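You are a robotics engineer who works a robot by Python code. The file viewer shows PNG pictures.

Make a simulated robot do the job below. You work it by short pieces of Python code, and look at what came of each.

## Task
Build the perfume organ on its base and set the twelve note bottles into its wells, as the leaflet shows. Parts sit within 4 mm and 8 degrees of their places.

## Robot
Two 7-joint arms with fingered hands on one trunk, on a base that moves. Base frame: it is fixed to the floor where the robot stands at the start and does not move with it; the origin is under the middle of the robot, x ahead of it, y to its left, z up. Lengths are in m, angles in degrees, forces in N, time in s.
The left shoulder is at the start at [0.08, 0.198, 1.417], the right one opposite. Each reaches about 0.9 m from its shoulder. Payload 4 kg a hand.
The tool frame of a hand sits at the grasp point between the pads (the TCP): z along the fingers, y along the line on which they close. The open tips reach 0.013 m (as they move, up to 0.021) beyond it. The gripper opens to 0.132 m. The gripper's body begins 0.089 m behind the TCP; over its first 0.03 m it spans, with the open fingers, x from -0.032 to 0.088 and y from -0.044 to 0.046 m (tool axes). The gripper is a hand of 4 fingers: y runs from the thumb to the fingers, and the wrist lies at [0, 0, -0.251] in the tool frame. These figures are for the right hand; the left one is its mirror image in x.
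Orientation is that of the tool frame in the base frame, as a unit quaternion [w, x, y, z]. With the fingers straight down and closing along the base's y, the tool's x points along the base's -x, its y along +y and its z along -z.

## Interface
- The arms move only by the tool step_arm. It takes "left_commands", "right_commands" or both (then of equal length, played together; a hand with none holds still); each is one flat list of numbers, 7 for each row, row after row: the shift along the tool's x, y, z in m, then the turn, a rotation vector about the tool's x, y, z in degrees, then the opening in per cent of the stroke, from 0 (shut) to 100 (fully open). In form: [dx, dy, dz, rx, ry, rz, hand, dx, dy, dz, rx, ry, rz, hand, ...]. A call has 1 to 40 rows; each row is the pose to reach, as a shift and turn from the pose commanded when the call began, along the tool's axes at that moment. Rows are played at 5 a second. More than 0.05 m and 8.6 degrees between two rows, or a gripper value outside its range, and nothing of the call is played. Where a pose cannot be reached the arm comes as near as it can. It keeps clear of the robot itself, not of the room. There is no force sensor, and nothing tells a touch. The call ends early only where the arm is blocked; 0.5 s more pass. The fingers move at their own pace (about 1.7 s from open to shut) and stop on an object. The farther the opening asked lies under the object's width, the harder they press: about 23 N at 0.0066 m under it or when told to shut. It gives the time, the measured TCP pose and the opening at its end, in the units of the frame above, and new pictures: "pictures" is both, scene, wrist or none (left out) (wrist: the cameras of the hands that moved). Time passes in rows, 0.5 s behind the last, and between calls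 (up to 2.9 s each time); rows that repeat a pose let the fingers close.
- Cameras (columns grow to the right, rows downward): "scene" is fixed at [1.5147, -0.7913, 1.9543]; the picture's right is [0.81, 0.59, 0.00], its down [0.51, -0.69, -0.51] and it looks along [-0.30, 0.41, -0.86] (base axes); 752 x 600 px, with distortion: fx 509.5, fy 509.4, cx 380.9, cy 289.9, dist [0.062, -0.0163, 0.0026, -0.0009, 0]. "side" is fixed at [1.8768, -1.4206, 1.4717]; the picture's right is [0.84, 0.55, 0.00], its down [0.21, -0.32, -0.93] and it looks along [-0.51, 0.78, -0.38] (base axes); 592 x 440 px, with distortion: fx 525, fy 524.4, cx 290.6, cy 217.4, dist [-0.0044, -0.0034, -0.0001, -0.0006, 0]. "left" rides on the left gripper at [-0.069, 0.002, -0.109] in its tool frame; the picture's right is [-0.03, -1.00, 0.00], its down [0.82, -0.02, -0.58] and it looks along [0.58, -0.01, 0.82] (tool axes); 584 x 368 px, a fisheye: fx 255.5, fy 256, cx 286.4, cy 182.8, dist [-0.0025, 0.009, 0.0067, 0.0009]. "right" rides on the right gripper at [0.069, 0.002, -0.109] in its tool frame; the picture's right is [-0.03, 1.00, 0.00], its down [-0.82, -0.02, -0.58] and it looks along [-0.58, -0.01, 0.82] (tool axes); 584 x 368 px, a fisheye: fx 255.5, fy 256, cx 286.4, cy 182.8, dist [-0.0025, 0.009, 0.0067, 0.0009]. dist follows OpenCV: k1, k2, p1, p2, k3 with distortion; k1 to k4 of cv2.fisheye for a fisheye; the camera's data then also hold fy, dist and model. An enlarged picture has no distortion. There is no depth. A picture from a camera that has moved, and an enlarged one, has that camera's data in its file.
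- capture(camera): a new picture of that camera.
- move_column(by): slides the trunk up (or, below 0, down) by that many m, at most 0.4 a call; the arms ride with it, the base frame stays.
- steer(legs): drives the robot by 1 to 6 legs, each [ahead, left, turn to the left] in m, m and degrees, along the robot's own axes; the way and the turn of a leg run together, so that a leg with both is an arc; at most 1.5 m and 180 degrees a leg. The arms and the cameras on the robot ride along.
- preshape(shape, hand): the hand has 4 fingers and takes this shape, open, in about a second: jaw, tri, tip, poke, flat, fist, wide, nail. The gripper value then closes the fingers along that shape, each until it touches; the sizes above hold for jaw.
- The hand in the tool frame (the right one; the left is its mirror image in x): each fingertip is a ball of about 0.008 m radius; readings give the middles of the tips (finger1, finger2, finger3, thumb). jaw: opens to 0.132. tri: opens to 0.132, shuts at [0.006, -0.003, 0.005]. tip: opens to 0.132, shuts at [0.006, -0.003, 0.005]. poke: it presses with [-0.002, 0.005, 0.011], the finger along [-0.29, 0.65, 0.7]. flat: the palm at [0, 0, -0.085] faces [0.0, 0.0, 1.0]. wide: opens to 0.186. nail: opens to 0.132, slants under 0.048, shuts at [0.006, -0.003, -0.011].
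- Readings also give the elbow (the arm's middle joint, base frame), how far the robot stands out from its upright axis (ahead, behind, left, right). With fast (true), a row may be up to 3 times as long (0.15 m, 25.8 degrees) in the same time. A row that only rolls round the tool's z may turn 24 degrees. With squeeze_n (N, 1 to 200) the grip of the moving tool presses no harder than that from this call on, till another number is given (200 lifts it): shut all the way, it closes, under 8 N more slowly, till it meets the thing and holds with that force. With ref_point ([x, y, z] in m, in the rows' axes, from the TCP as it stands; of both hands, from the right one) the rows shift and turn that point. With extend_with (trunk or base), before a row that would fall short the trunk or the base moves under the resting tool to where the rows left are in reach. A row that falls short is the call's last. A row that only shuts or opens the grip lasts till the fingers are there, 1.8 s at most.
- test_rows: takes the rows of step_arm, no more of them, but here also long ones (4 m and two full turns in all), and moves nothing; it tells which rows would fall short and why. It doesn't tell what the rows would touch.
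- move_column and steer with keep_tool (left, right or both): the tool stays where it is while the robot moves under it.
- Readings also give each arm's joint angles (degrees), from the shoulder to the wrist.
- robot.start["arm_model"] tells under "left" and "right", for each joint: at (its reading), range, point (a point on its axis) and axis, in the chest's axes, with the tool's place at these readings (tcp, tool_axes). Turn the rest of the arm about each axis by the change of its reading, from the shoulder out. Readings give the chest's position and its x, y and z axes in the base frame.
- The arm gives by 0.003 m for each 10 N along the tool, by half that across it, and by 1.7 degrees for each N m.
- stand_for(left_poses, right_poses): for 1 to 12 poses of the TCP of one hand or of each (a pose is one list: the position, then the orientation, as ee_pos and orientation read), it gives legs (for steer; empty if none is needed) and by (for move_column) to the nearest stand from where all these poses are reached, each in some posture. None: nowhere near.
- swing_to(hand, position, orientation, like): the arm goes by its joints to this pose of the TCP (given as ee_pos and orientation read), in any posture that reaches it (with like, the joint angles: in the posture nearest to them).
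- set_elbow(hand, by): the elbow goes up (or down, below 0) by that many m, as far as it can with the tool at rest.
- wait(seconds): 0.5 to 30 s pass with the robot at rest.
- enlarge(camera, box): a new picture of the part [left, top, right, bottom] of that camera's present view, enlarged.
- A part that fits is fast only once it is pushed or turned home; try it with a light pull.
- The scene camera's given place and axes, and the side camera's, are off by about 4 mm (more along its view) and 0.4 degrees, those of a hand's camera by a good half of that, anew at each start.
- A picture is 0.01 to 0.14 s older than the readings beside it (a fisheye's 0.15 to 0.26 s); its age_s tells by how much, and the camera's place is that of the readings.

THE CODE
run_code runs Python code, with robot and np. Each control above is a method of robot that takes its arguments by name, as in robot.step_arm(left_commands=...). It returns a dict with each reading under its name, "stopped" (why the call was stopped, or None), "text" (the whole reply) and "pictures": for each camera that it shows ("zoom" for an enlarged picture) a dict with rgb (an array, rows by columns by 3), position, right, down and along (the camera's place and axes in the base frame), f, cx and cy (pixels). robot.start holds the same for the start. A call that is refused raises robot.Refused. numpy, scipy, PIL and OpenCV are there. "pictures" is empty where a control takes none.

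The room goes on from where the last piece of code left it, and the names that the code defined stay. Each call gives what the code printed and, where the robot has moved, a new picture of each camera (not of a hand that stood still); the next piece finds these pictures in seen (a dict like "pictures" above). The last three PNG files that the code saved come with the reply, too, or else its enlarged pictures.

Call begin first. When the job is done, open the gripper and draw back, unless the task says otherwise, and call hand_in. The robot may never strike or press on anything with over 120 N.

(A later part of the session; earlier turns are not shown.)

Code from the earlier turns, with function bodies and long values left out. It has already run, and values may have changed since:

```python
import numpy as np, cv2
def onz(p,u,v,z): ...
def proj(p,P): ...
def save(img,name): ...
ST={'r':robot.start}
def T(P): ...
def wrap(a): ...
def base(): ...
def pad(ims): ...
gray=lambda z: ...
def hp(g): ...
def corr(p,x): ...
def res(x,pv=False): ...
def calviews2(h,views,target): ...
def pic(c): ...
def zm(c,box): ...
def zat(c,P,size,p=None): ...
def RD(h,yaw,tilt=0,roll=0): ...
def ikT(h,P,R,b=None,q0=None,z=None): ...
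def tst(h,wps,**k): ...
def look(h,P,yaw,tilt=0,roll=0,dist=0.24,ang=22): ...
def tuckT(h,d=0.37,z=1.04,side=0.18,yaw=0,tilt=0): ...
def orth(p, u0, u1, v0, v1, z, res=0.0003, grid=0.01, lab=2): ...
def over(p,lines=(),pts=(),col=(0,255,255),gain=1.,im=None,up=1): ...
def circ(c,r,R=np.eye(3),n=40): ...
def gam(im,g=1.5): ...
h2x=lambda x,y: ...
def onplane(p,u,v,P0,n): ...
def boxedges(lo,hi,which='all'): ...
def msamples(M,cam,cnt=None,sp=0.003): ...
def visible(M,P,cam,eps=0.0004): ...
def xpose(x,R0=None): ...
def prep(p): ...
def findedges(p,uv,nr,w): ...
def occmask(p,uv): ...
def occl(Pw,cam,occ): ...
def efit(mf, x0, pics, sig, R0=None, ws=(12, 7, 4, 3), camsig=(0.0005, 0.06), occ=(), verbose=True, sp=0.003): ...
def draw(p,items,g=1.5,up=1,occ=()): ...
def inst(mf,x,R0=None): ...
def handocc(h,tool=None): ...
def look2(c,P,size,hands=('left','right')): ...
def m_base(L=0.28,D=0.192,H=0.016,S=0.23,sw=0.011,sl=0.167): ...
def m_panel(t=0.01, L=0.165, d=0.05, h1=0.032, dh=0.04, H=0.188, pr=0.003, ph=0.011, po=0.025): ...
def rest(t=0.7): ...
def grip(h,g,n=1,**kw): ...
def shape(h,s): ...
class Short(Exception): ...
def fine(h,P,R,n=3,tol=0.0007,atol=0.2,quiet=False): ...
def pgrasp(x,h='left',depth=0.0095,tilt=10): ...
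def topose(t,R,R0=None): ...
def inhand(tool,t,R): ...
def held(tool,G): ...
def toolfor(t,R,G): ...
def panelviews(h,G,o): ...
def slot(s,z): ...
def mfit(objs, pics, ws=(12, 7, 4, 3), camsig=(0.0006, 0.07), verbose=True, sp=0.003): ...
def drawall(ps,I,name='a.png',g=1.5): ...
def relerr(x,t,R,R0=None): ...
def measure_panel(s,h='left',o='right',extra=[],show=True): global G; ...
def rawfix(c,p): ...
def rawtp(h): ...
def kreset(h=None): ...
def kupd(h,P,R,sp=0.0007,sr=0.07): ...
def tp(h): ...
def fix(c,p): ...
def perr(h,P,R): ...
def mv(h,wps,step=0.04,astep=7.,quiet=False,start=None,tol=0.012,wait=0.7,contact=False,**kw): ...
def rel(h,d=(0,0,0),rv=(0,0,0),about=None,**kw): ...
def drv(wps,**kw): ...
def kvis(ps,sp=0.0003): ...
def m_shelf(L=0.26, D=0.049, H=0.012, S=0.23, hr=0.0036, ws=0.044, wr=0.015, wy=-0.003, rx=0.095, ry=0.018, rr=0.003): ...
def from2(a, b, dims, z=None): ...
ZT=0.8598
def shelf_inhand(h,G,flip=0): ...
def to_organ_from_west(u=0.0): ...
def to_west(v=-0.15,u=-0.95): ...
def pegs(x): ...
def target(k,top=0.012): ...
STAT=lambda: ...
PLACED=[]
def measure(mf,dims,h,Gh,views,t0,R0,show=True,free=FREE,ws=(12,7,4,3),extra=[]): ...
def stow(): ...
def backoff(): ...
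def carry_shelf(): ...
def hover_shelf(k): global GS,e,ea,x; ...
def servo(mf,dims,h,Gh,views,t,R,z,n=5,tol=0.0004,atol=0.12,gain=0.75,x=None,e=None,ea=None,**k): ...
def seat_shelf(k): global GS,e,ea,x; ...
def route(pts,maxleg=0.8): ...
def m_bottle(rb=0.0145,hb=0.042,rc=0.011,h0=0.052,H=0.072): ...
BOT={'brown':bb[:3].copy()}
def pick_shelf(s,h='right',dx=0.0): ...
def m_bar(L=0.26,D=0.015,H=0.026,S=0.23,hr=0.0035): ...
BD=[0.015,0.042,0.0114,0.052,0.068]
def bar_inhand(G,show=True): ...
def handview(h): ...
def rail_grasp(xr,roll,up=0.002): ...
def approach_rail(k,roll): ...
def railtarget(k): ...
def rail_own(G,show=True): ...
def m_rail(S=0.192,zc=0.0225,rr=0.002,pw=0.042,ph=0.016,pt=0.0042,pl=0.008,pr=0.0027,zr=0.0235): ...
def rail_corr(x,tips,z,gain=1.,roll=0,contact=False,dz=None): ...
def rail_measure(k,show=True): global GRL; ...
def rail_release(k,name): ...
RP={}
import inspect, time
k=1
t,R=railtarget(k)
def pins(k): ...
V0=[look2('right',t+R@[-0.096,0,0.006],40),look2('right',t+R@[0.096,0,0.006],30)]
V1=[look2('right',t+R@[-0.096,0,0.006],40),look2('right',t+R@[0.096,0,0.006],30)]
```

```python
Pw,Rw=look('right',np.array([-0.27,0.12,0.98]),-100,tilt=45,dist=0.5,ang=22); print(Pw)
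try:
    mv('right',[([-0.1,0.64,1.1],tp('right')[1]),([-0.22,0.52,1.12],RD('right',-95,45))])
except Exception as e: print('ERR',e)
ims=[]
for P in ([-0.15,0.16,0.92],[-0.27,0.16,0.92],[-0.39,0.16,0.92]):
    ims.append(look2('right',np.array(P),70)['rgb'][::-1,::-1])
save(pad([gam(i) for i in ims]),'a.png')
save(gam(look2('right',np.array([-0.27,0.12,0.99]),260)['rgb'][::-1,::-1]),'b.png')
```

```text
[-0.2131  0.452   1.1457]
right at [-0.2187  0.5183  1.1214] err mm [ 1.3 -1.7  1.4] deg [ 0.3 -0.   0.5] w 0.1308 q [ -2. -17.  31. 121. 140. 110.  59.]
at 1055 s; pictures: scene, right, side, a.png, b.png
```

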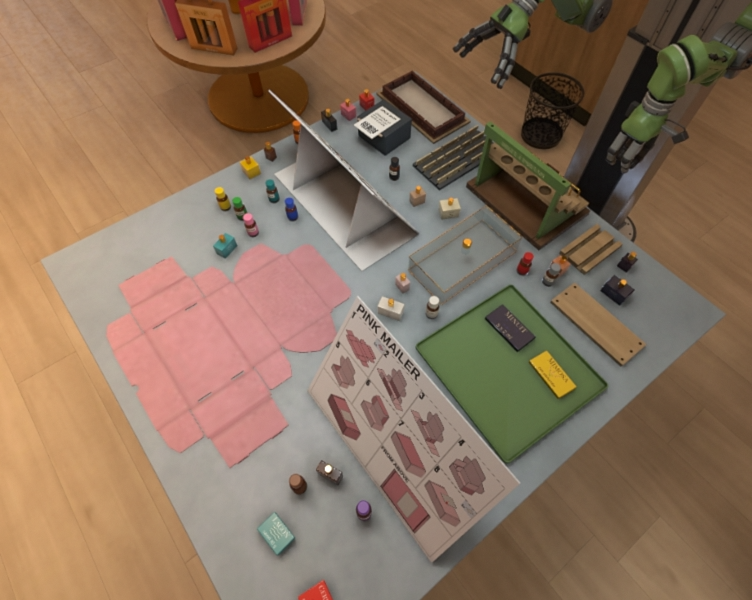

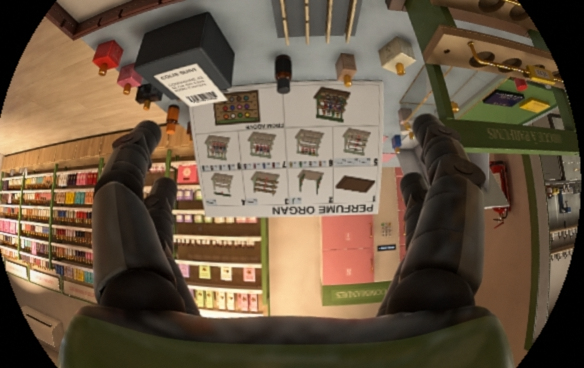

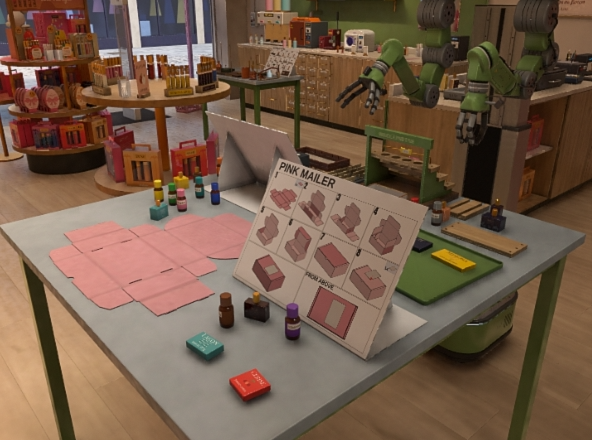

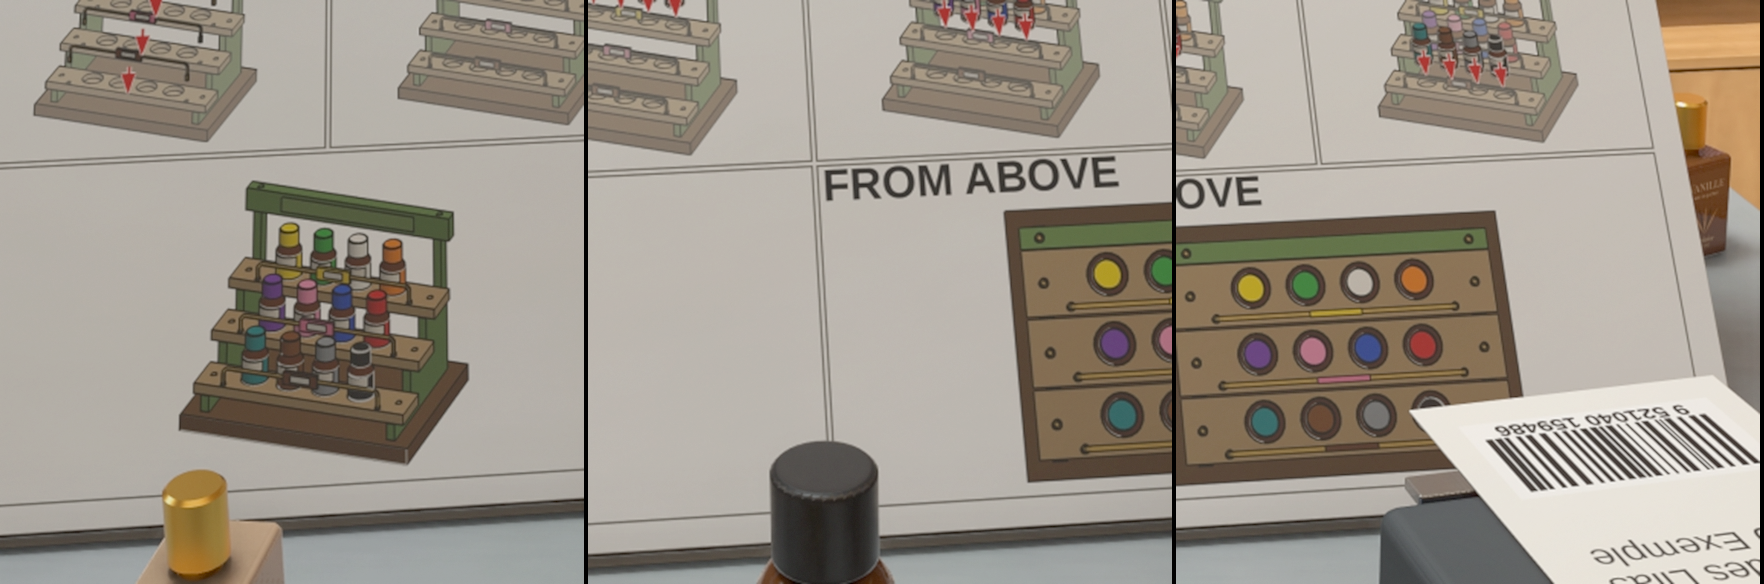

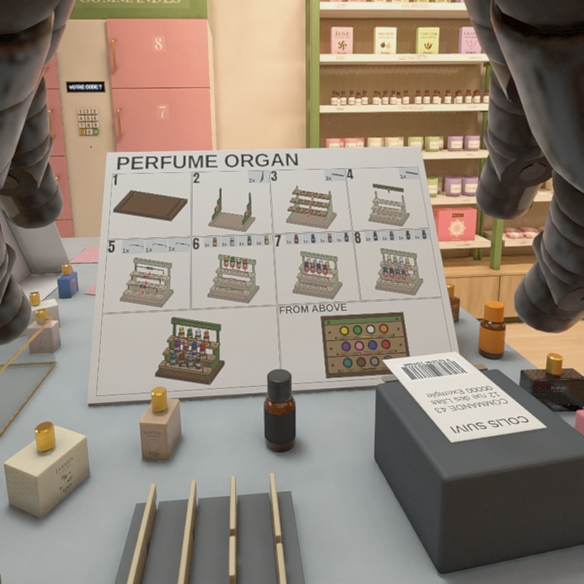

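```python
def handpts(h,P,R,w,wn=None):
    # spheres (centre, radius) of fingers, palm; far pair opening w, near pair wn
    S=[]; sx=1 if h=='right' else -1
    for xx,ww in ((-0.018*sx,w),(0.018*sx,w if wn is None else wn)):
        for s in (-1,1):
            tip=np.array([xx,s*(ww/2+0.008),0.005]); dip=tip+[0,s*0.0155,-0.019]; pip=np.array([xx,s*(0.038+ww*0.33),-0.043]); mcp=np.array([xx,s*0.034,-0.09])
            for a,b,r in ((tip,dip,0.008),(dip,pip,0.0088),(pip,mcp,0.0105)):
                for f in np.linspace(0,1,7): S.append(np.r_[a+(b-a)*f,r])
            S.append(np.r_[dip,0.0105]); S.append(np.r_[pip,0.012])
    for xx in np.linspace(-0.025,0.078,6):
        for yy in np.linspace(-0.036,0.036,5):
            for zz in (-0.099,-0.125): S.append([xx*sx,yy,zz,0.012])
    S=np.array(S); return P+S[:,:3]@R.T,S[:,3]
def dbox(C,lo,hi):
    d=np.maximum(np.array(lo)-C,C-np.array(hi)); return np.linalg.norm(np.maximum(d,0),axis=1)+np.minimum(d.max(1),0)
def dcyl(C,c,r,z0,z1):
    d=np.c_[np.linalg.norm(C[:,:2]-np.array(c[:2]),axis=1)-r,np.maximum(z0-C[:,2],C[:,2]-z1)]; return np.linalg.norm(np.maximum(d,0),axis=1)+np.minimum(d.max(1),0)
def dbot(C,b): return np.minimum(dcyl(C,b,0.015,b[2],b[2]+0.046),dcyl(C,b,0.0116,b[2],b[2]+0.068))
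def capgrasp(h,b,yaw,tilt,zg=0.060):
    R=RD(h,yaw,tilt); sx=1 if h=='right' else -1
    return np.array(b)+[0,0,zg]-R@[-0.018*sx,0,0.005],R
def clr(k,psi,th,zg,w,nb=(-1,)):
    b=np.array([0,0,-0.009]); P,R=capgrasp('right',b,-90+psi,th,zg); C,r=handpts('right',P,R,w,min(w,0.017) if w<0.024 else w); o={}
    o['nb']=min((dbot(C,b+[s*0.044,0,0])-r).min() for s in nb)
    o['rail']=(dbox(C,(-0.2,0.020,0),(0.2,0.024,0.029))-r).min()
    if k==2: o['bar']=(dbox(C,(-0.2,-0.0365,0.0626),(0.2,-0.0205,0.0926))-r).min()
    else:
        o['up']=min((dbox(C,(-0.2,-0.07,0.028),(0.2,-0.020,0.04))-r).min(),(dbox(C,(-0.2,-0.030,0.04),(0.2,-0.026,0.069))-r).min(),min((dbot(C,[s*0.044,-0.05,0.031])-r).min() for s in (-1,0,1)))
    return {a:round(v*1000,1) for a,v in o.items()}
for k in (2,1):
  for th in (10,20,28):
    for psi in (0,-10,-20,-30):
        print(k,th,psi,clr(k,psi,th,0.061,0.021),clr(k,psi,th,0.061,0.028))
```

```text
2 10 0 {'nb': np.float64(-1.4), 'rail': np.float64(12.3), 'bar': np.float64(13.3)} {'nb': np.float64(-4.4), 'rail': np.float64(12.3), 'bar': np.float64(13.3)}
2 10 -10 {'nb': np.float64(0.1), 'rail': np.float64(10.6), 'bar': np.float64(7.3)} {'nb': np.float64(-2.6), 'rail': np.float64(10.2), 'bar': np.float64(6.7)}
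2 10 -20 {'nb': np.float64(3.1), 'rail': np.float64(9.1), 'bar': np.float64(1.5)} {'nb': np.float64(1.0), 'rail': np.float64(8.8), 'bar': np.float64(0.3)}
2 10 -30 {'nb': np.float64(7.0), 'rail': np.float64(8.7), 'bar': np.float64(-4.1)} {'nb': np.float64(5.7), 'rail': np.float64(8.8), 'bar': np.float64(-5.9)}
2 20 0 {'nb': np.float64(-1.6), 'rail': np.float64(6.5), 'bar': np.float64(14.9)} {'nb': np.float64(-4.4), 'rail': np.float64(6.5), 'bar': np.float64(14.9)}
2 20 -10 {'nb': np.float64(0.7), 'rail': np.float64(4.5), 'bar': np.float64(10.5)} {'nb': np.float64(-1.9), 'rail': np.float64(4.0), 'bar': np.float64(9.9)}
2 20 -20 {'nb': np.float64(4.3), 'rail': np.float64(2.9), 'bar': np.float64(4.5)} {'nb': np.float64(2.2), 'rail': np.float64(2.7), 'bar': np.float64(3.3)}
2 20 -30 {'nb': np.float64(8.4), 'rail': np.float64(2.7), 'bar': np.float64(-1.4)} {'nb': np.float64(6.9), 'rail': np.float64(2.8), 'bar': np.float64(-3.1)}
2 28 0 {'nb': np.float64(-1.7), 'rail': np.float64(1.9), 'bar': np.float64(15.1)} {'nb': np.float64(-4.4), 'rail': np.float64(1.9), 'bar': np.float64(15.1)}
2 28 -10 {'nb': np.float64(1.3), 'rail': np.float64(-0.5), 'bar': np.float64(11.9)} {'nb': np.float64(-1.3), 'rail': np.float64(-1.0), 'bar': np.float64(11.3)}
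2 28 -20 {'nb': np.float64(5.1), 'rail': np.float64(-1.9), 'bar': np.float64(6.8)} {'nb': np.float64(3.2), 'rail': np.float64(-1.9), 'bar': np.float64(5.6)}
2 28 -30 {'nb': np.float64(9.2), 'rail': np.float64(-1.9), 'bar': np.float64(0.7)} {'nb': np.float64(7.5), 'rail': np.float64(-1.0), 'bar': np.float64(-1.0)}
1 10 0 {'nb': np.float64(-1.4), 'rail': np.float64(12.3), 'up': np.float64(15.3)} {'nb': np.float64(-4.4), 'rail': np.float64(12.3), 'up': np.float64(15.3)}
1 10 -10 {'nb': np.float64(0.1), 'rail': np.float64(10.6), 'up': np.float64(12.6)} {'nb': np.float64(-2.6), 'rail': np.float64(10.2), 'up': np.float64(12.1)}
1 10 -20 {'nb': np.float64(3.1), 'rail': np.float64(9.1), 'up': np.float64(7.1)} {'nb': np.float64(1.0), 'rail': np.float64(8.8), 'up': np.float64(5.9)}
1 10 -30 {'nb': np.float64(7.0), 'rail': np.float64(8.7), 'up': np.float64(1.5)} {'nb': np.float64(5.7), 'rail': np.float64(8.8), 'up': np.float64(-0.2)}
1 20 0 {'nb': np.float64(-1.6), 'rail': np.float64(6.5), 'up': np.float64(15.3)} {'nb': np.float64(-4.4), 'rail': np.float64(6.5), 'up': np.float64(15.3)}
1 20 -10 {'nb': np.float64(0.7), 'rail': np.float64(4.5), 'up': np.float64(12.6)} {'nb': np.float64(-1.9), 'rail': np.float64(4.0), 'up': np.float64(12.1)}
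1 20 -20 {'nb': np.float64(4.3), 'rail': np.float64(2.9), 'up': np.float64(10.0)} {'nb': np.float64(2.2), 'rail': np.float64(2.7), 'up': np.float64(8.8)}
1 20 -30 {'nb': np.float64(8.4), 'rail': np.float64(2.7), 'up': np.float64(4.2)} {'nb': np.float64(6.9), 'rail': np.float64(2.8), 'up': np.float64(2.4)}
1 28 0 {'nb': np.float64(-1.7), 'rail': np.float64(1.9), 'up': np.float64(15.3)} {'nb': np.float64(-4.4), 'rail': np.float64(1.9), 'up': np.float64(15.3)}
1 28 -10 {'nb': np.float64(1.3), 'rail': np.float64(-0.5), 'up': np.float64(12.6)} {'nb': np.float64(-1.3), 'rail': np.float64(-1.0), 'up': np.float64(12.1)}
1 28 -20 {'nb': np.float64(5.1), 'rail': np.float64(-1.9), 'up': np.float64(10.2)} {'nb': np.float64(3.2), 'rail': np.float64(-1.9), 'up': np.float64(9.3)}
1 28 -30 {'nb': np.float64(9.2), 'rail': np.float64(-1.9), 'up': np.float64(6.2)} {'nb': np.float64(7.5), 'rail': np.float64(-1.0), 'up': np.float64(4.5)}
at 1055 s; pictures: none, as the robot has not moved
```

```python
print(BOT, BD)
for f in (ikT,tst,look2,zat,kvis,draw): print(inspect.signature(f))
print([ (j['range']) for j in robot.start['arm_model']['left']['joints']] if 'joints' in robot.start['arm_model']['left'] else robot.start['arm_model']['left'].keys())
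pb=look2('right',np.array([-0.25,0.28,0.89]),66); po=look2('right',np.array([-0.53,0.15,0.89]),60)
ims=[gam(pb['rgb'][::-1,::-1]),gam(po['rgb'][::-1,::-1])]
save(pad(ims),'a.png')
S=[zat('scene',np.array(P),46)['rgb'] for P in ([-0.25,0.28,0.89],[-0.53,0.15,0.89],[0.15,0.06,0.89])]
save(pad([gam(s) for s in S]),'b.png')
S=[zat('scene',np.array([-0.37,-0.1,0.89]),120)['rgb'],zat('side',np.array([-0.37,-0.1,0.89]),90)['rgb']]
save(pad([gam(s) for s in S]),'c.png')
```

```text
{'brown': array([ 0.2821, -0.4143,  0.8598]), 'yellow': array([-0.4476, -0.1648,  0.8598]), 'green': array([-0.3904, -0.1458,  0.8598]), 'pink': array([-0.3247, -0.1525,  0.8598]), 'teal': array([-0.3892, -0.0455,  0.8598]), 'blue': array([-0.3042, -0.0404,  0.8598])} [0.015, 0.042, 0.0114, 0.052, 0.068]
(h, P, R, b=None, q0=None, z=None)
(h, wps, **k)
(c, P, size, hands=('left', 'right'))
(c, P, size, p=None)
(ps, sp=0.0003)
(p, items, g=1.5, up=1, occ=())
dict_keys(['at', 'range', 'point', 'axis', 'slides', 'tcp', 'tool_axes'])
at 1055 s; pictures: a.png, c.png
```

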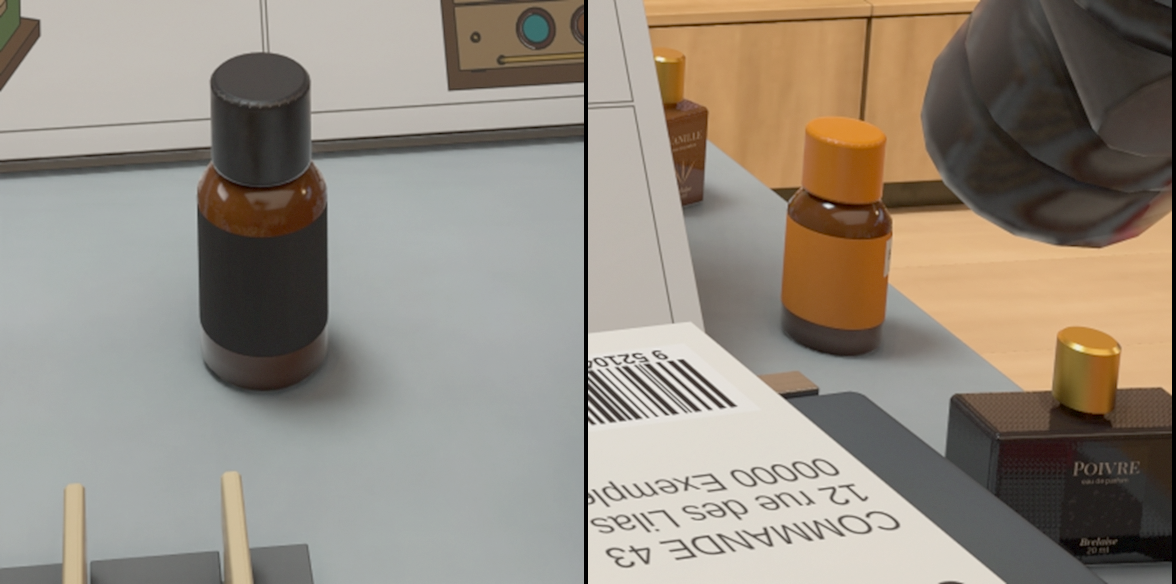

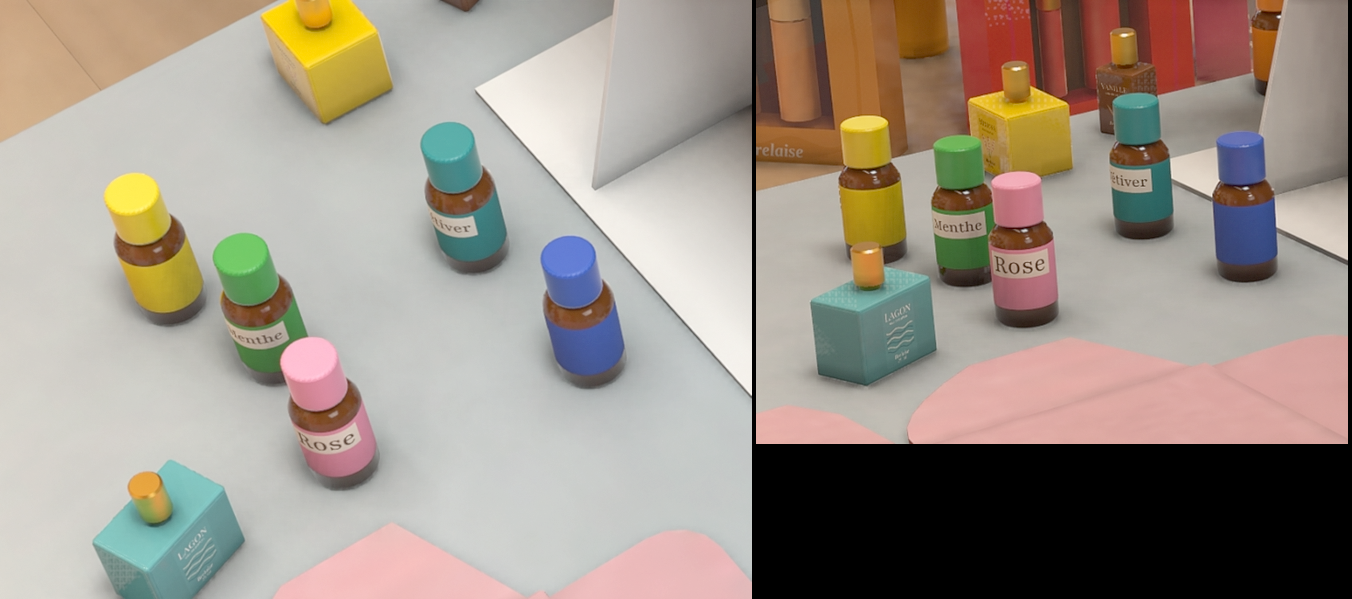

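```python
print(robot.start['arm_model']['left']['range'],robot.start['arm_model']['right']['range'])
def m_bot(rb=0.0151,z0=0.009,z1=0.037,rc=0.0114,h0=0.050,H=0.068):
    return dict(cyl=[((0,0,z0+0.001),(0,0,z1-0.001),rb),((0,0,h0+0.001),(0,0,H-0.002),rc)],
                circ=[((0,0,z0),rb),((0,0,z1),rb),((0,0,h0),rc),((0,0,H-0.0005),rc-0.0003)],
                vcyl=[((0,0),rb-0.0003,0,0.043),((0,0),0.0125,0.043,0.047),((0,0),rc-0.0006,0.047,H-0.0008)])
def pxz(p,px,z): return onz(p,px,z)
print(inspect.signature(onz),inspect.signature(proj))
cb=onz(pb,(583-261,583-80),ZT+0.068); co=onz(po,(583-(846-588),583-131),ZT+0.068); print(cb,co)
B0=[0.0151,0.009,0.037,0.0114,0.050,0.068]
save(pad([draw(pb,[inst(m_bot,np.r_[cb[:2],ZT,0,0,0,B0])])[::-1,::-1],draw(po,[inst(m_bot,np.r_[co[:2],ZT,0,0,0,B0])])[::-1,::-1]]),'a.png')
```

```text
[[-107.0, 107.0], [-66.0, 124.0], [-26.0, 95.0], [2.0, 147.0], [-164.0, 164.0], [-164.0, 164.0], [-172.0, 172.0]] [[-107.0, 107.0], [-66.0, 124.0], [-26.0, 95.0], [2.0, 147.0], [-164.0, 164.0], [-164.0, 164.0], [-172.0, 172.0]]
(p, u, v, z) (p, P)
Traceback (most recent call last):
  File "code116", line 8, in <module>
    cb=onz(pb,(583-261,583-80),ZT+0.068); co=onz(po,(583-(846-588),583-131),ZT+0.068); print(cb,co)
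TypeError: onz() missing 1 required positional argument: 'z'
at 1055 s; pictures: none, as the robot has not moved
```

```python
cb=onz(pb,583-261,583-80,ZT+0.068); co=onz(po,583-(846-588),583-131,ZT+0.068); print(cb,co)
B0=[0.0151,0.009,0.037,0.0114,0.050,0.068]
xs,ps=mfit([(m_bot,np.r_[cb[:2],ZT,0,0,0,B0],[.01,.01,1e-5,1e-3,1e-3,1e-3,.0005,.002,.002,.0005,.002,.002])],[pb],camsig=(1e-5,1e-3),ws=(14,10,6,4,3))
print(xs[0])
xo,ps2=mfit([(m_bot,np.r_[co[:2],ZT,0,0,0,xs[0][6:]],[.01,.01,1e-5,1e-3,1e-3,1e-3,.0005,.002,.002,.0005,.002,.002])],[po],camsig=(1e-5,1e-3),ws=(14,10,6,4,3)); print(xo[0])
save(pad([draw(pb,[inst(m_bot,xs[0])])[::-1,::-1],draw(po,[inst(m_bot,xo[0])])[::-1,::-1]]),'a.png')
```

```text
[-0.2462  0.2667  0.9278] [-0.5368  0.1337  0.9278]
obj 0 [-0.246   0.2663  0.8598 -0.      0.     -0.      0.015   0.0085  0.0386  0.0116  0.0485  0.0685] sd [0.16 1.46 0.01 0.   0.   0.   0.09 1.11 0.99 0.09 0.95 0.87]
   obj 0 n [111] med [0.18]
[-0.246   0.2663  0.8598 -0.      0.     -0.      0.015   0.0085  0.0386  0.0116  0.0485  0.0685]
obj 0 [-0.5364  0.134   0.8598 -0.     -0.     -0.      0.0152  0.0083  0.0387  0.0116  0.0488  0.0684] sd [1.26 1.95 0.01 0.   0.   0.   0.11 1.09 0.98 0.15 0.94 0.87]
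   obj 0 n [92] med [0.2]
[-0.5364  0.134   0.8598 -0.     -0.     -0.      0.0152  0.0083  0.0387  0.0116  0.0488  0.0684]
at 1055 s; pictures: a.png
```

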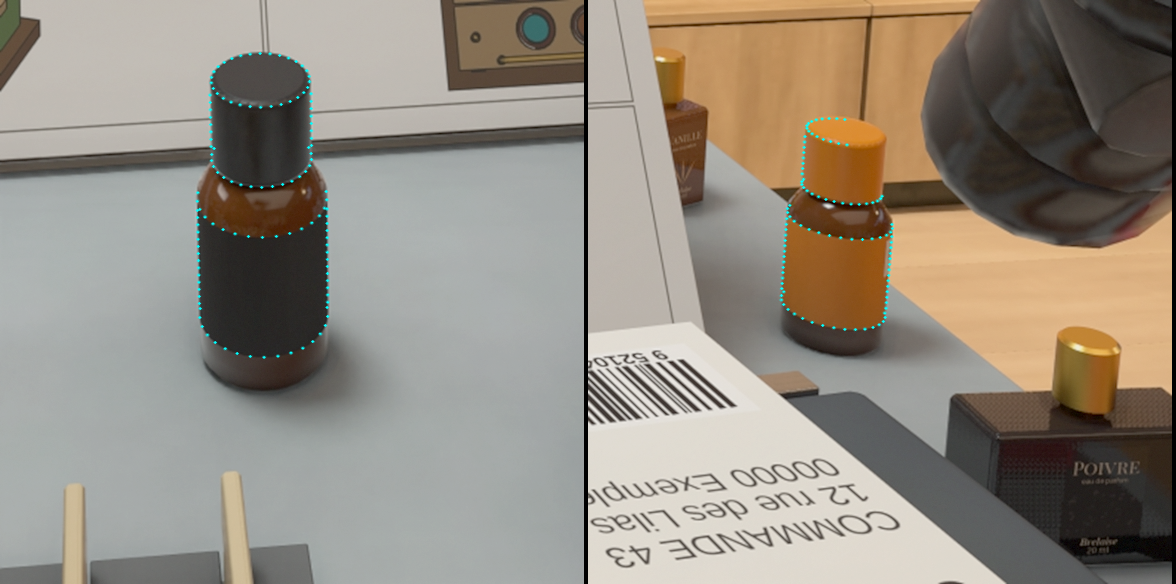

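```python
BDM=np.array([0.0151,0.0085,0.0386,0.0116,0.0486,0.0685])
BOT['black']=np.array([-0.246,0.2663,ZT]); BOT['orange']=np.array([-0.5364,0.134,ZT])
WELL={}
for kk,names in ((2,'orange white green yellow'),(1,'red blue pink purple'),(0,'black grey brown teal')):
    for n_,xx in zip(names.split(),(-0.066,-0.022,0.022,0.066)): WELL[n_]=(kk,xx)
def well(n):
    kk,xx=WELL[n]; t,R=xpose(PLACED[kk][1]); return t+R@[xx,-0.004,0]
for n_ in ('orange','yellow','red','teal'):
    for h,b in (('right',(well(n_)[0]+0.13,well(n_)[1]+0.53,-90)),('left',(well(n_)[0]-0.13,well(n_)[1]+0.53,-90))):
        for dz in (-0.009,0.045):
            P,R=capgrasp(h,well(n_)+[0,0,dz],-110,19,0.061); print(n_,h,dz,ikT(h,P,R,b=np.array(b)))
mv('right',[([-0.18,0.66,1.1],RD('right',-90,20))],quiet=True)
stow(); print(base(),tp('left')[0],tp('right')[0])
```

```text
orange right -0.009 (array([-16.,  -7.,  39.,  93., 114., 141.,  66.]), np.float64(0.0), np.float64(0.0))
orange right 0.045 (array([-16., -12.,  58.,  83., 106., 150.,  58.]), np.float64(0.0), np.float64(0.0))
orange left -0.009 (array([ -5., -19.,  56.,  84., 138., 129.,  31.]), np.float64(0.0), np.float64(0.0))
orange left 0.045 (array([ -5., -13.,  56.,  88., 125., 147.,  18.]), np.float64(0.0), np.float64(0.0))
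yellow right -0.009 (array([-16.,  -7.,  39.,  93., 114., 141.,  66.]), np.float64(0.0), np.float64(0.0))
yellow right 0.045 (array([-16., -12.,  58.,  83., 106., 150.,  58.]), np.float64(0.0), np.float64(0.0))
yellow left -0.009 (array([ -5., -19.,  56.,  84., 138., 129.,  31.]), np.float64(0.0), np.float64(0.0))
yellow left 0.045 (array([ -5., -13.,  56.,  88., 125., 147.,  18.]), np.float64(0.0), np.float64(0.0))
red right -0.009 (array([-16.,  -5.,  29.,  96., 120., 132.,  73.]), np.float64(0.0), np.float64(0.0))
red right 0.045 (array([-16.,  -8.,  43.,  92., 112., 144.,  64.]), np.float64(0.0), np.float64(0.0))
red left -0.009 (array([ -5., -21.,  54.,  81., 145., 118.,  37.]), np.float64(0.0), np.float64(0.0))
red left 0.045 (array([ -5., -17.,  56.,  85., 136., 133.,  28.]), np.float64(0.0), np.float64(0.0))
teal right -0.009 (array([-16.,  -4.,  22.,  96., 127., 122.,  81.]), np.float64(0.0), np.float64(0.0))
teal right 0.045 (array([-16.,  -5.,  32.,  96., 118., 135.,  71.]), np.float64(0.0), np.float64(0.0))
teal left -0.009 (array([ -5., -22.,  52.,  77., 150., 109.,  41.]), np.float64(0.0), np.float64(0.0))
teal left 0.045 (array([ -5., -20.,  55.,  82., 143., 122.,  35.]), np.float64(0.0), np.float64(0.0))
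[ -0.0116   1.042  -90.25  ] [0.1472 0.7004 1.0451] [-0.1735  0.7014  1.0391]
at 1062 s; pictures: scene, right, left, side
```

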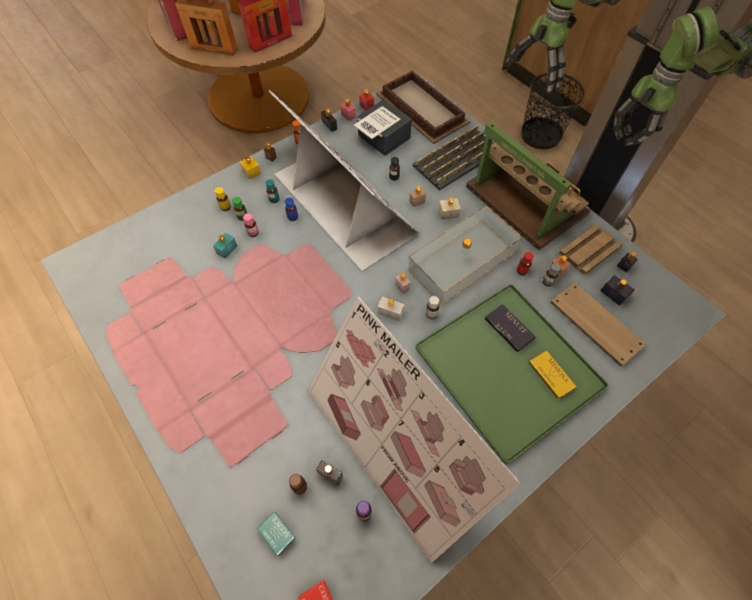

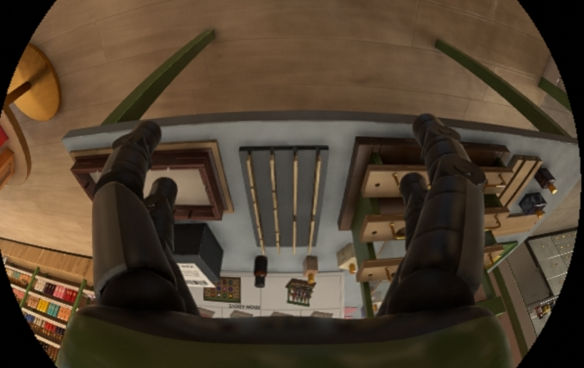

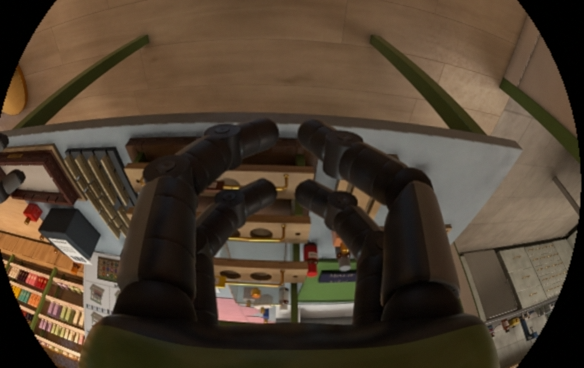

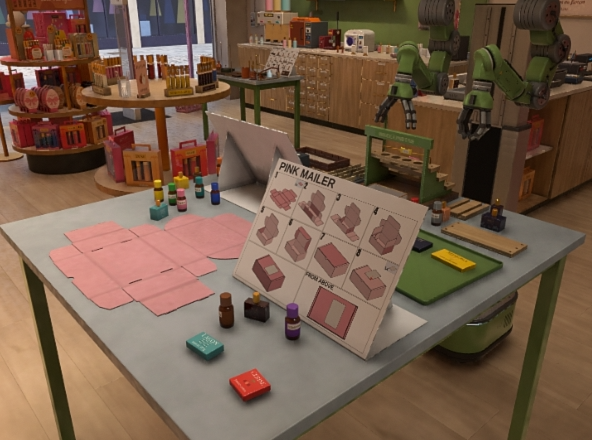

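```python
route([(-0.3,1.08,-90),(-0.98,1.08,-90)])
route([(-0.98,0.33,0)])
P,R=look('right',BOT['orange']+[0,0,0.03],-20,tilt=20,dist=0.25,ang=10); print(P)
mv('right',[(P,R,40)])
p=look2('right',BOT['orange']+[0,0,0.035],80,hands=('right',))
save(draw(p,[inst(m_bot,np.r_[BOT['orange'],0,0,0,BDM])])[::-1,::-1],'a.png')
```

```text
base [ -0.9787   1.076  -89.15  ]
base [-0.9732  0.3411  0.15  ]
[-0.5611  0.1412  1.0272]
right at [-0.5593  0.1405  1.0271] err mm [ 1.7 -0.7 -0.1] deg [ 0.1 -0.2  0.1] w 0.0527 q [ -5. -28.  36. 117. 122. 133.  63.]
at 1082 s; pictures: scene, right, left, side, a.png
```

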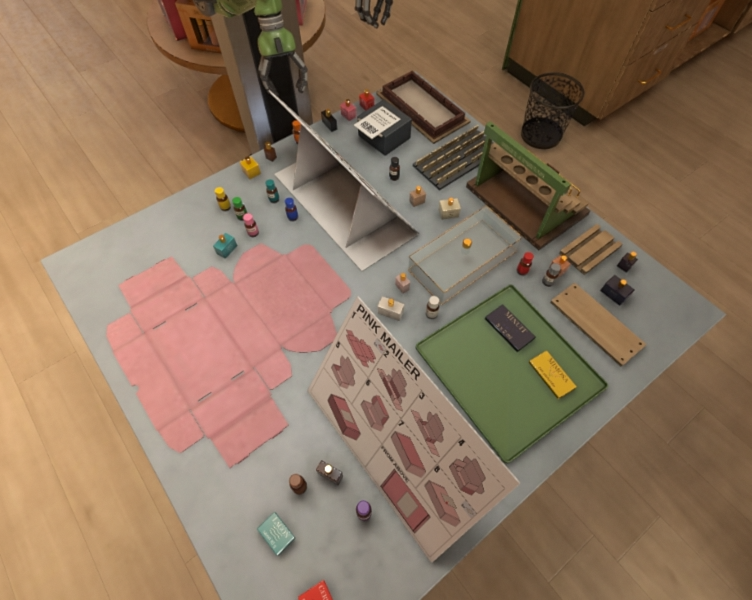

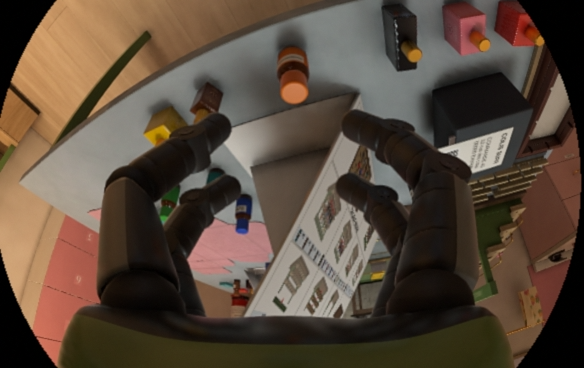

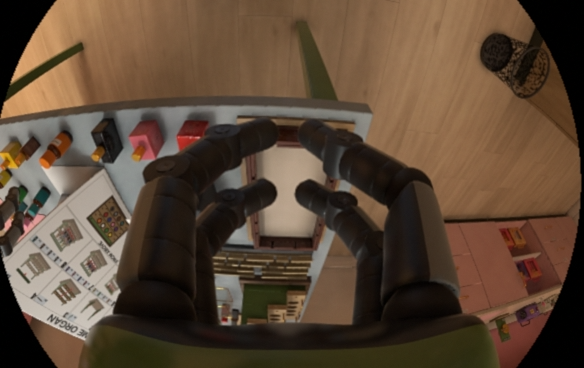

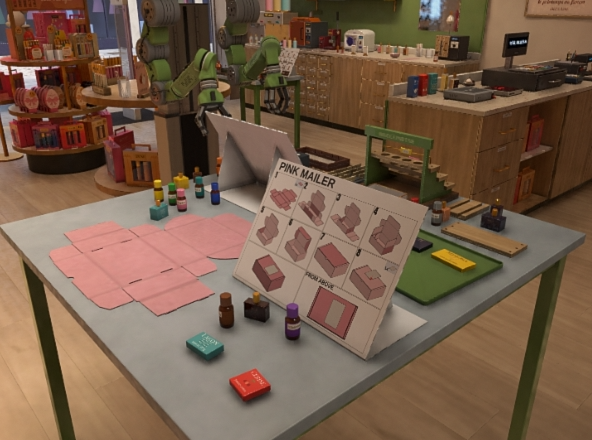

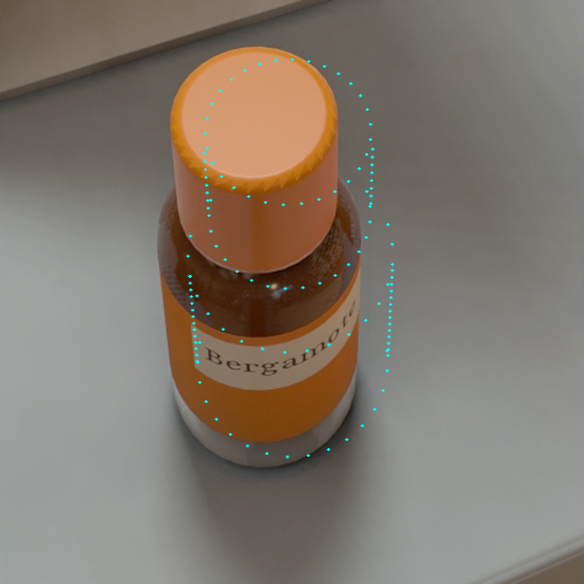

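```python
import cv2
from scipy import ndimage as ndi
def bsamp(p,b,R=np.eye(3)):
    b=np.array(b); c=R.T@(p['position']-b); az=np.arctan2(c[1],c[0]); rb,z0,z1,rc,h0,H=BDM; Q=[];Tn=[]
    for r,za,zb in ((rb,z0,z1),(rc,h0,H-0.001)):
        for s in (-1,1):
            a=az+s*np.arccos(min(1,r/np.hypot(*c[:2])))
            for z in np.linspace(za,zb,8): Q.append([r*np.cos(a),r*np.sin(a),z]); Tn.append([0,0,1])
    for r,z,sp in ((rb,z0,70),(rb,z1,70),(rc,h0,70),(rc-0.0003,H-0.0005,180)):
        for a in az+np.radians(np.arange(-sp,sp+1,14)): Q.append([r*np.cos(a),r*np.sin(a),z]); Tn.append([-np.sin(a),np.cos(a),0])
    return b+np.array(Q)@R.T,np.array(Tn)@R.T
def prj(p,Q):
    d=Q-p['position']; z=d@p['along']; return np.stack([p['cx']+p['f']*(d@p['right'])/z,p['cy']+p['f']*(d@p['down'])/z],-1)
def bsearch(ps,b,rng=0.012,st=0.0005,R=np.eye(3),axes=((1,0,0),(0,1,0))):
    g=np.arange(-rng,rng+1e-9,st); A,B=np.meshgrid(g,g); D=A.reshape(-1,1)*np.array(axes[0])+B.reshape(-1,1)*np.array(axes[1]); tot=np.zeros(len(D))
    for p in ps:
        im=np.sqrt(p['rgb'].astype(np.float32)); sg=max(1.5,0.5*st*p['f']/np.linalg.norm(p['position']-b))
        gx=ndi.gaussian_filter(im,(sg,sg,0),order=(0,1,0)); gy=ndi.gaussian_filter(im,(sg,sg,0),order=(1,0,0))
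        Q,Tn=bsamp(p,b,R); t=prj(p,Q+Tn*1e-4)-prj(p,Q); t/=np.linalg.norm(t,axis=1)[:,None]
        U=np.round(prj(p,Q[None]+D[:,None])).astype(int); H_,W_=im.shape[:2]; ok=(U[...,0]>=0)&(U[...,0]<W_)&(U[...,1]>=0)&(U[...,1]<H_)
        x=U[...,0].clip(0,W_-1); y=U[...,1].clip(0,H_-1)
        e=np.linalg.norm(gx[y,x]*t[None,:,1,None]-gy[y,x]*t[None,:,0,None],axis=2)*sg
        tot+=(np.minimum(e,0.6)*ok).mean(1)
    i=tot.argmax(); return np.array(b)+D[i],tot[i]/len(ps)
def bfit(ps,b,rng=0.012,camsig=(1e-5,1e-3)):
    b1,sc=bsearch(ps,b,rng)
    xs,q=mfit([(m_bot,np.r_[b1,0,0,0,BDM],[.003,.003,1e-5,1e-3,1e-3,1e-3])],ps,camsig=camsig,ws=(6,4,3),verbose=False)
    return xs[0][:3],sc
def unwrap(p,b,R=np.eye(3),half=85):
    c=R.T@(p['position']-b); az=np.degrees(np.arctan2(c[1],c[0])); A=az+np.arange(-half,half+0.01,0.25); Z=np.arange(0.042,0.005,-0.0001)
    Q=np.stack([BDM[0]*np.cos(np.radians(A))[None]+0*Z[:,None],BDM[0]*np.sin(np.radians(A))[None]+0*Z[:,None],Z[:,None]+0*A[None]],-1)@R.T+b
    U=prj(p,Q).astype(np.float32); im=cv2.remap(p['rgb'],U[...,0],U[...,1],cv2.INTER_LINEAR); im=np.ascontiguousarray(gam(im))
    for a in range(int(np.ceil(A[0]/10))*10,int(A[-1]),10):
        x=int((a-A[0])/0.25); cv2.line(im,(x,350),(x,369),(0,255,255),1)
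        if a%20==0: cv2.putText(im,str(a%360),(x-14,345),0,0.45,(0,255,255),1)
    return im,A,Z,cv2.remap(p['rgb'],U[...,0],U[...,1],cv2.INTER_LINEAR).astype(float)
print(p.keys())
b,sc=bfit([p],BOT['orange']); print(b,sc)
im,A,Z,raw=unwrap(p,b)
save(pad([draw(p,[inst(m_bot,np.r_[b,0,0,0,BDM])])[::-1,::-1],im]),'a.png')
```

```text
dict_keys(['position', 'right', 'down', 'along', 'f', 'cx', 'cy', 'age_s', 'rgb', 'cam', 'tool', 'occ'])
[-0.5327  0.1376  0.8598] 0.5960670159453878
at 1082 s; pictures: a.png
```

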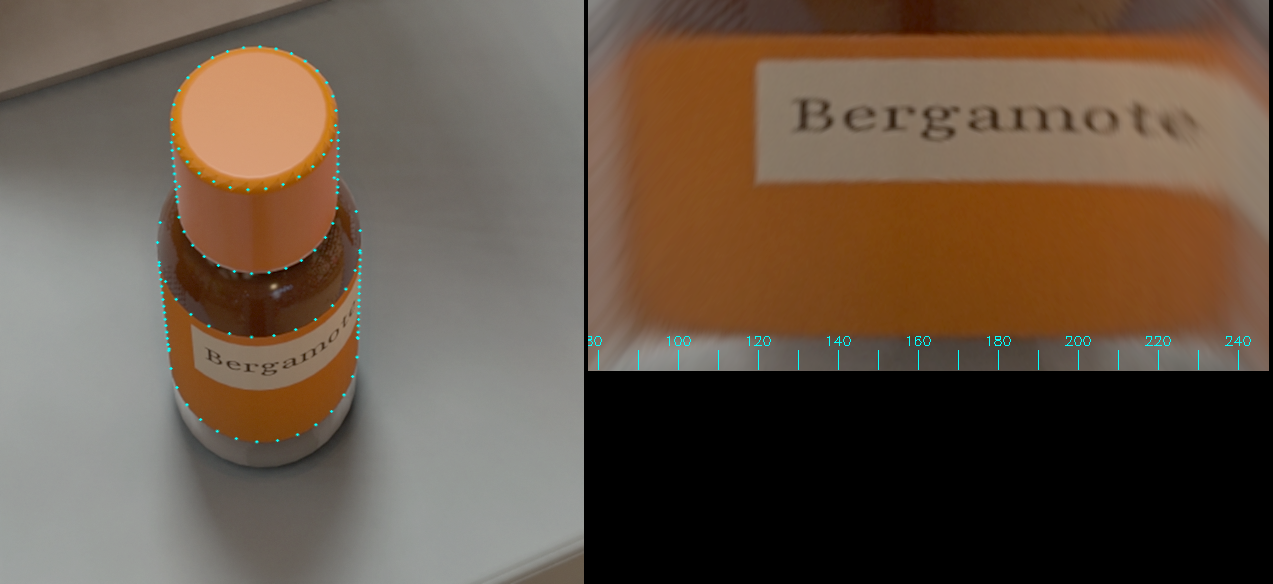

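```python
LAB={}; TH=19; ZG=0.0612; PSI=-110; LOFF=89.15-PSI
def labaz(p,b,R=np.eye(3)):
    im,A,Z,raw=unwrap(p,b,R,half=70); L=np.log(raw+4)
    m=((Z>0.0338)&(Z<0.0352))|((Z>0.0246)&(Z<0.0258)); s=(Z>0.0165)&(Z<0.0215)
    d=np.linalg.norm(L[m].mean(0)-L[s].mean(0),axis=1); g=ndi.gaussian_filter1d(d,3,order=1); w=np.cos(np.radians(A-A.mean()))
    C=np.arange(A[0]-55,A[-1]+55,0.25); f=lambda a:np.interp(a,A,g*np.sqrt(w),left=0,right=0)
    sc=f(C-59.7)-f(C+59.7); c=C[sc.argmax()]
    for e in (c-59.7,c+59.7):
        x=int((e-A[0])/0.25); cv2.line(im,(x,0),(x,50),(0,255,0),1)
    return wrap(c),sc.max()*1000,im
print(labaz(p,b)[:2])
BOT['orange']=b; LAB['orange']=179.
def bsee(h,n,size=84,rng=0.006):
    p=look2(h,BOT[n]+[0,0,0.036],size,hands=(h,)); b,sc=bfit([p],BOT[n],rng); print(n,'at',b,'moved mm',np.round((b-BOT[n])[:2]*1000,1),'score %.2f'%sc); BOT[n]=b; return p
def bdraw(p,b,R=None):
    x=np.r_[b,0,0,0,BDM] if R is None else np.r_[topose(b,R),BDM]
    im=draw(p,[inst(m_bot,x)]); return im[::-1,::-1] if p.get('cam') in ('left','right') else im
def bapproach(h,n,yaw,tilt=TH,op=30,zg=ZG):
    P,R=capgrasp(h,BOT[n],yaw,tilt,zg); mv(h,[(P+[0,0,0.05],R,op)],quiet=True)
    p=bsee(h,n); a,sc,im=labaz(p,BOT[n]); print('label',a,sc)
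    P,R=capgrasp(h,BOT[n],yaw,tilt,zg); mv(h,[(P+[0,0,0.02],R)],step=0.012,quiet=True)
    p=bsee(h,n,rng=0.003)
    P,R=capgrasp(h,BOT[n],yaw,tilt,zg); mv(h,[(P,R)],step=0.006,quiet=True)
    p=bsee(h,n,100,rng=0.003); P1,R1=tp(h); P,R=capgrasp(h,BOT[n],yaw,tilt,zg); print('grasp err mm (tool)',np.round(R.T@(P1-P)*1000,1))
    save(pad([bdraw(p,BOT[n]),im]),'a.png'); return P,R
Pg,Rg=bapproach('right','orange',LAB['orange']-LOFF)
```

```text
(np.float64(178.75964860844454), np.float64(144.91703575383545))
orange at [-0.5311  0.1367  0.8598] moved mm [ 1.5 -0.9] score 0.54
label 178.75265114504344 193.38721607358224
orange at [-0.5309  0.1371  0.8598] moved mm [0.3 0.5] score 0.51
orange at [-0.5333  0.1388  0.8598] moved mm [-2.4  1.7] score 0.49
grasp err mm (tool) [-2.8 -0.8 -0.2]
at 1087 s; pictures: scene, right, side, a.png
```

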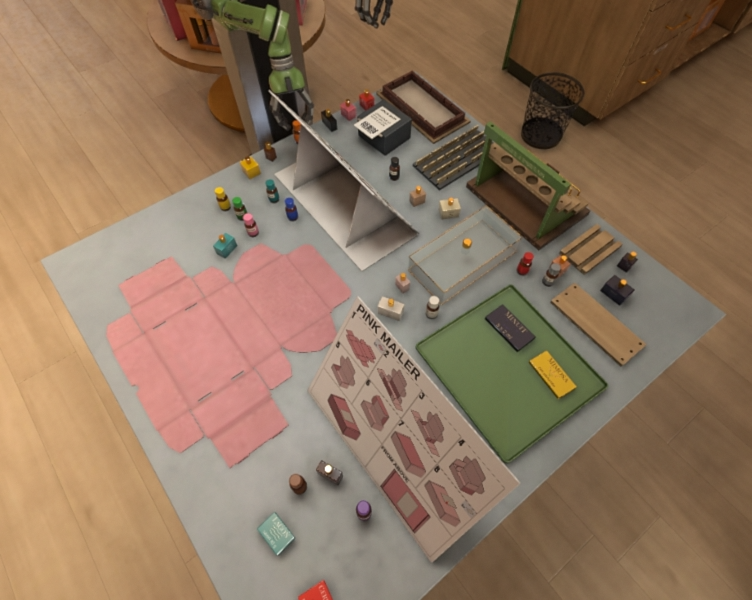

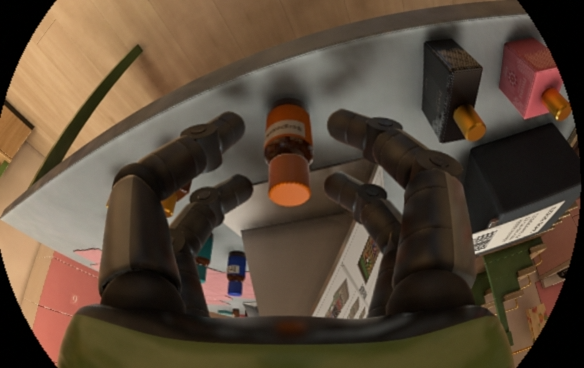

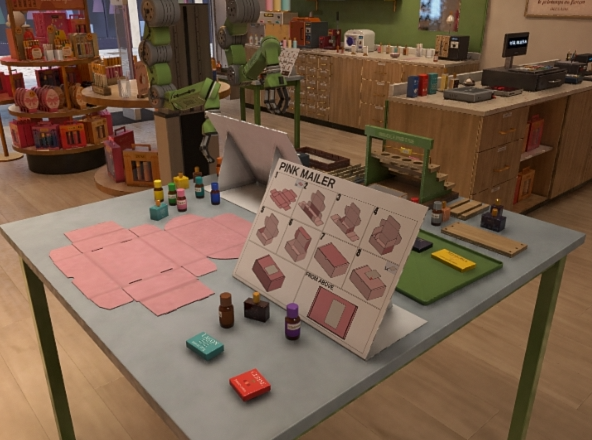

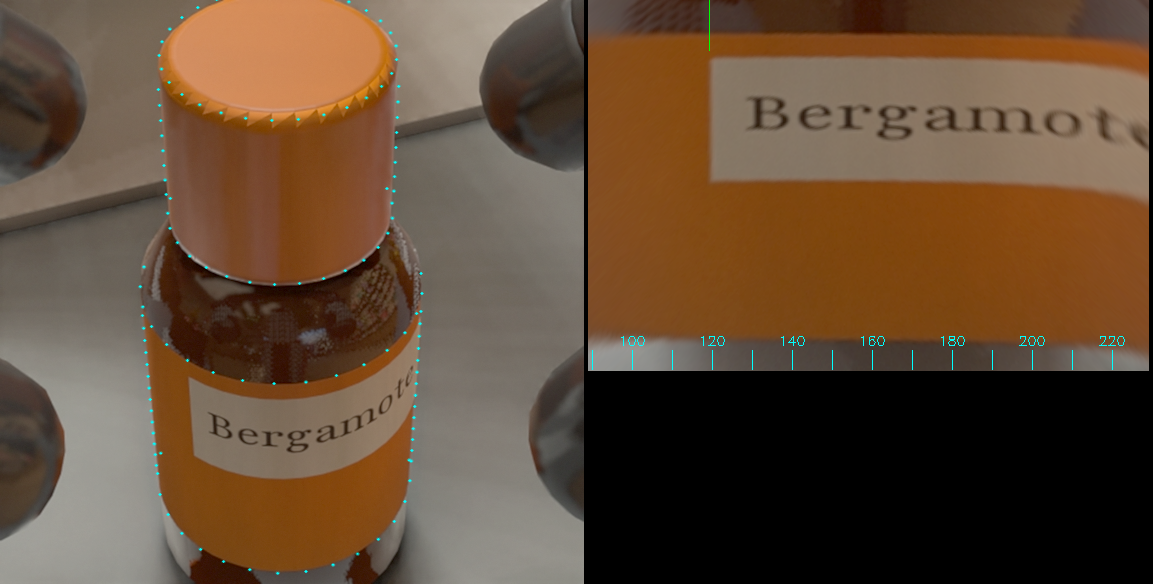

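```python
bo=BOT['orange'].copy()
P,R=look('left',bo+[0,0,0.045],-108,tilt=52,dist=0.24,ang=27); print(P)
mv('left',[(P+[0,0.05,0.04],R,40),(P,R)],quiet=True)
pl=look2('left',bo+[-0.01,0,0.045],100); pr=look2('right',bo+[0,0,0.038],110)
bl,sc=bfit([pl],bo,0.006); br,sc2=bfit([pr],bo,0.006); print(bl,br,sc,sc2)
def fing(p,h,w,im,pose=None):
    P,R=tp(h) if pose is None else pose
    for xx in (-0.018,0.018):
        for s in (-1,1):
            c=P+R@[xx,s*(w/2+0.008),0.005]; u=prj(p,c); r=0.008*p['f']/((c-p['position'])@p['along']); cv2.circle(im,(int(u[0]),int(u[1])),int(r),(255,0,255),1)
    return im
w=ST['r']['right_grip_width']; print(w)
save(pad([fing(q,'right',w,np.ascontiguousarray(draw(q,[inst(m_bot,np.r_[b_,0,0,0,BDM])])))[::-1,::-1] for q,b_ in ((pl,bl),(pr,br))]),'a.png')
```

```text
[-0.4983  0.2385  0.9393]
Traceback (most recent call last):
  File "code122", line 3, in <module>
    mv('left',[(P+[0,0.05,0.04],R,40),(P,R)],quiet=True)
    ~~^^^^^^^^^^^^^^^^^^^^^^^^^^^^^^^^^^^^^^^^^^^^^^^^^^
Short: not moved: left hand would fall short: row 10, 11, 12, 13, 14, 15, 16, 17, 18, 19 (row 10: joint 5 at its end (1 is at the shoulder); short by 0.013 m and 5.0 degrees; another posture of the arm reaches the last pose; with extend_with the robot looks for a place from which the rows are in reach)
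at 1087 s; pictures: scene, side
```

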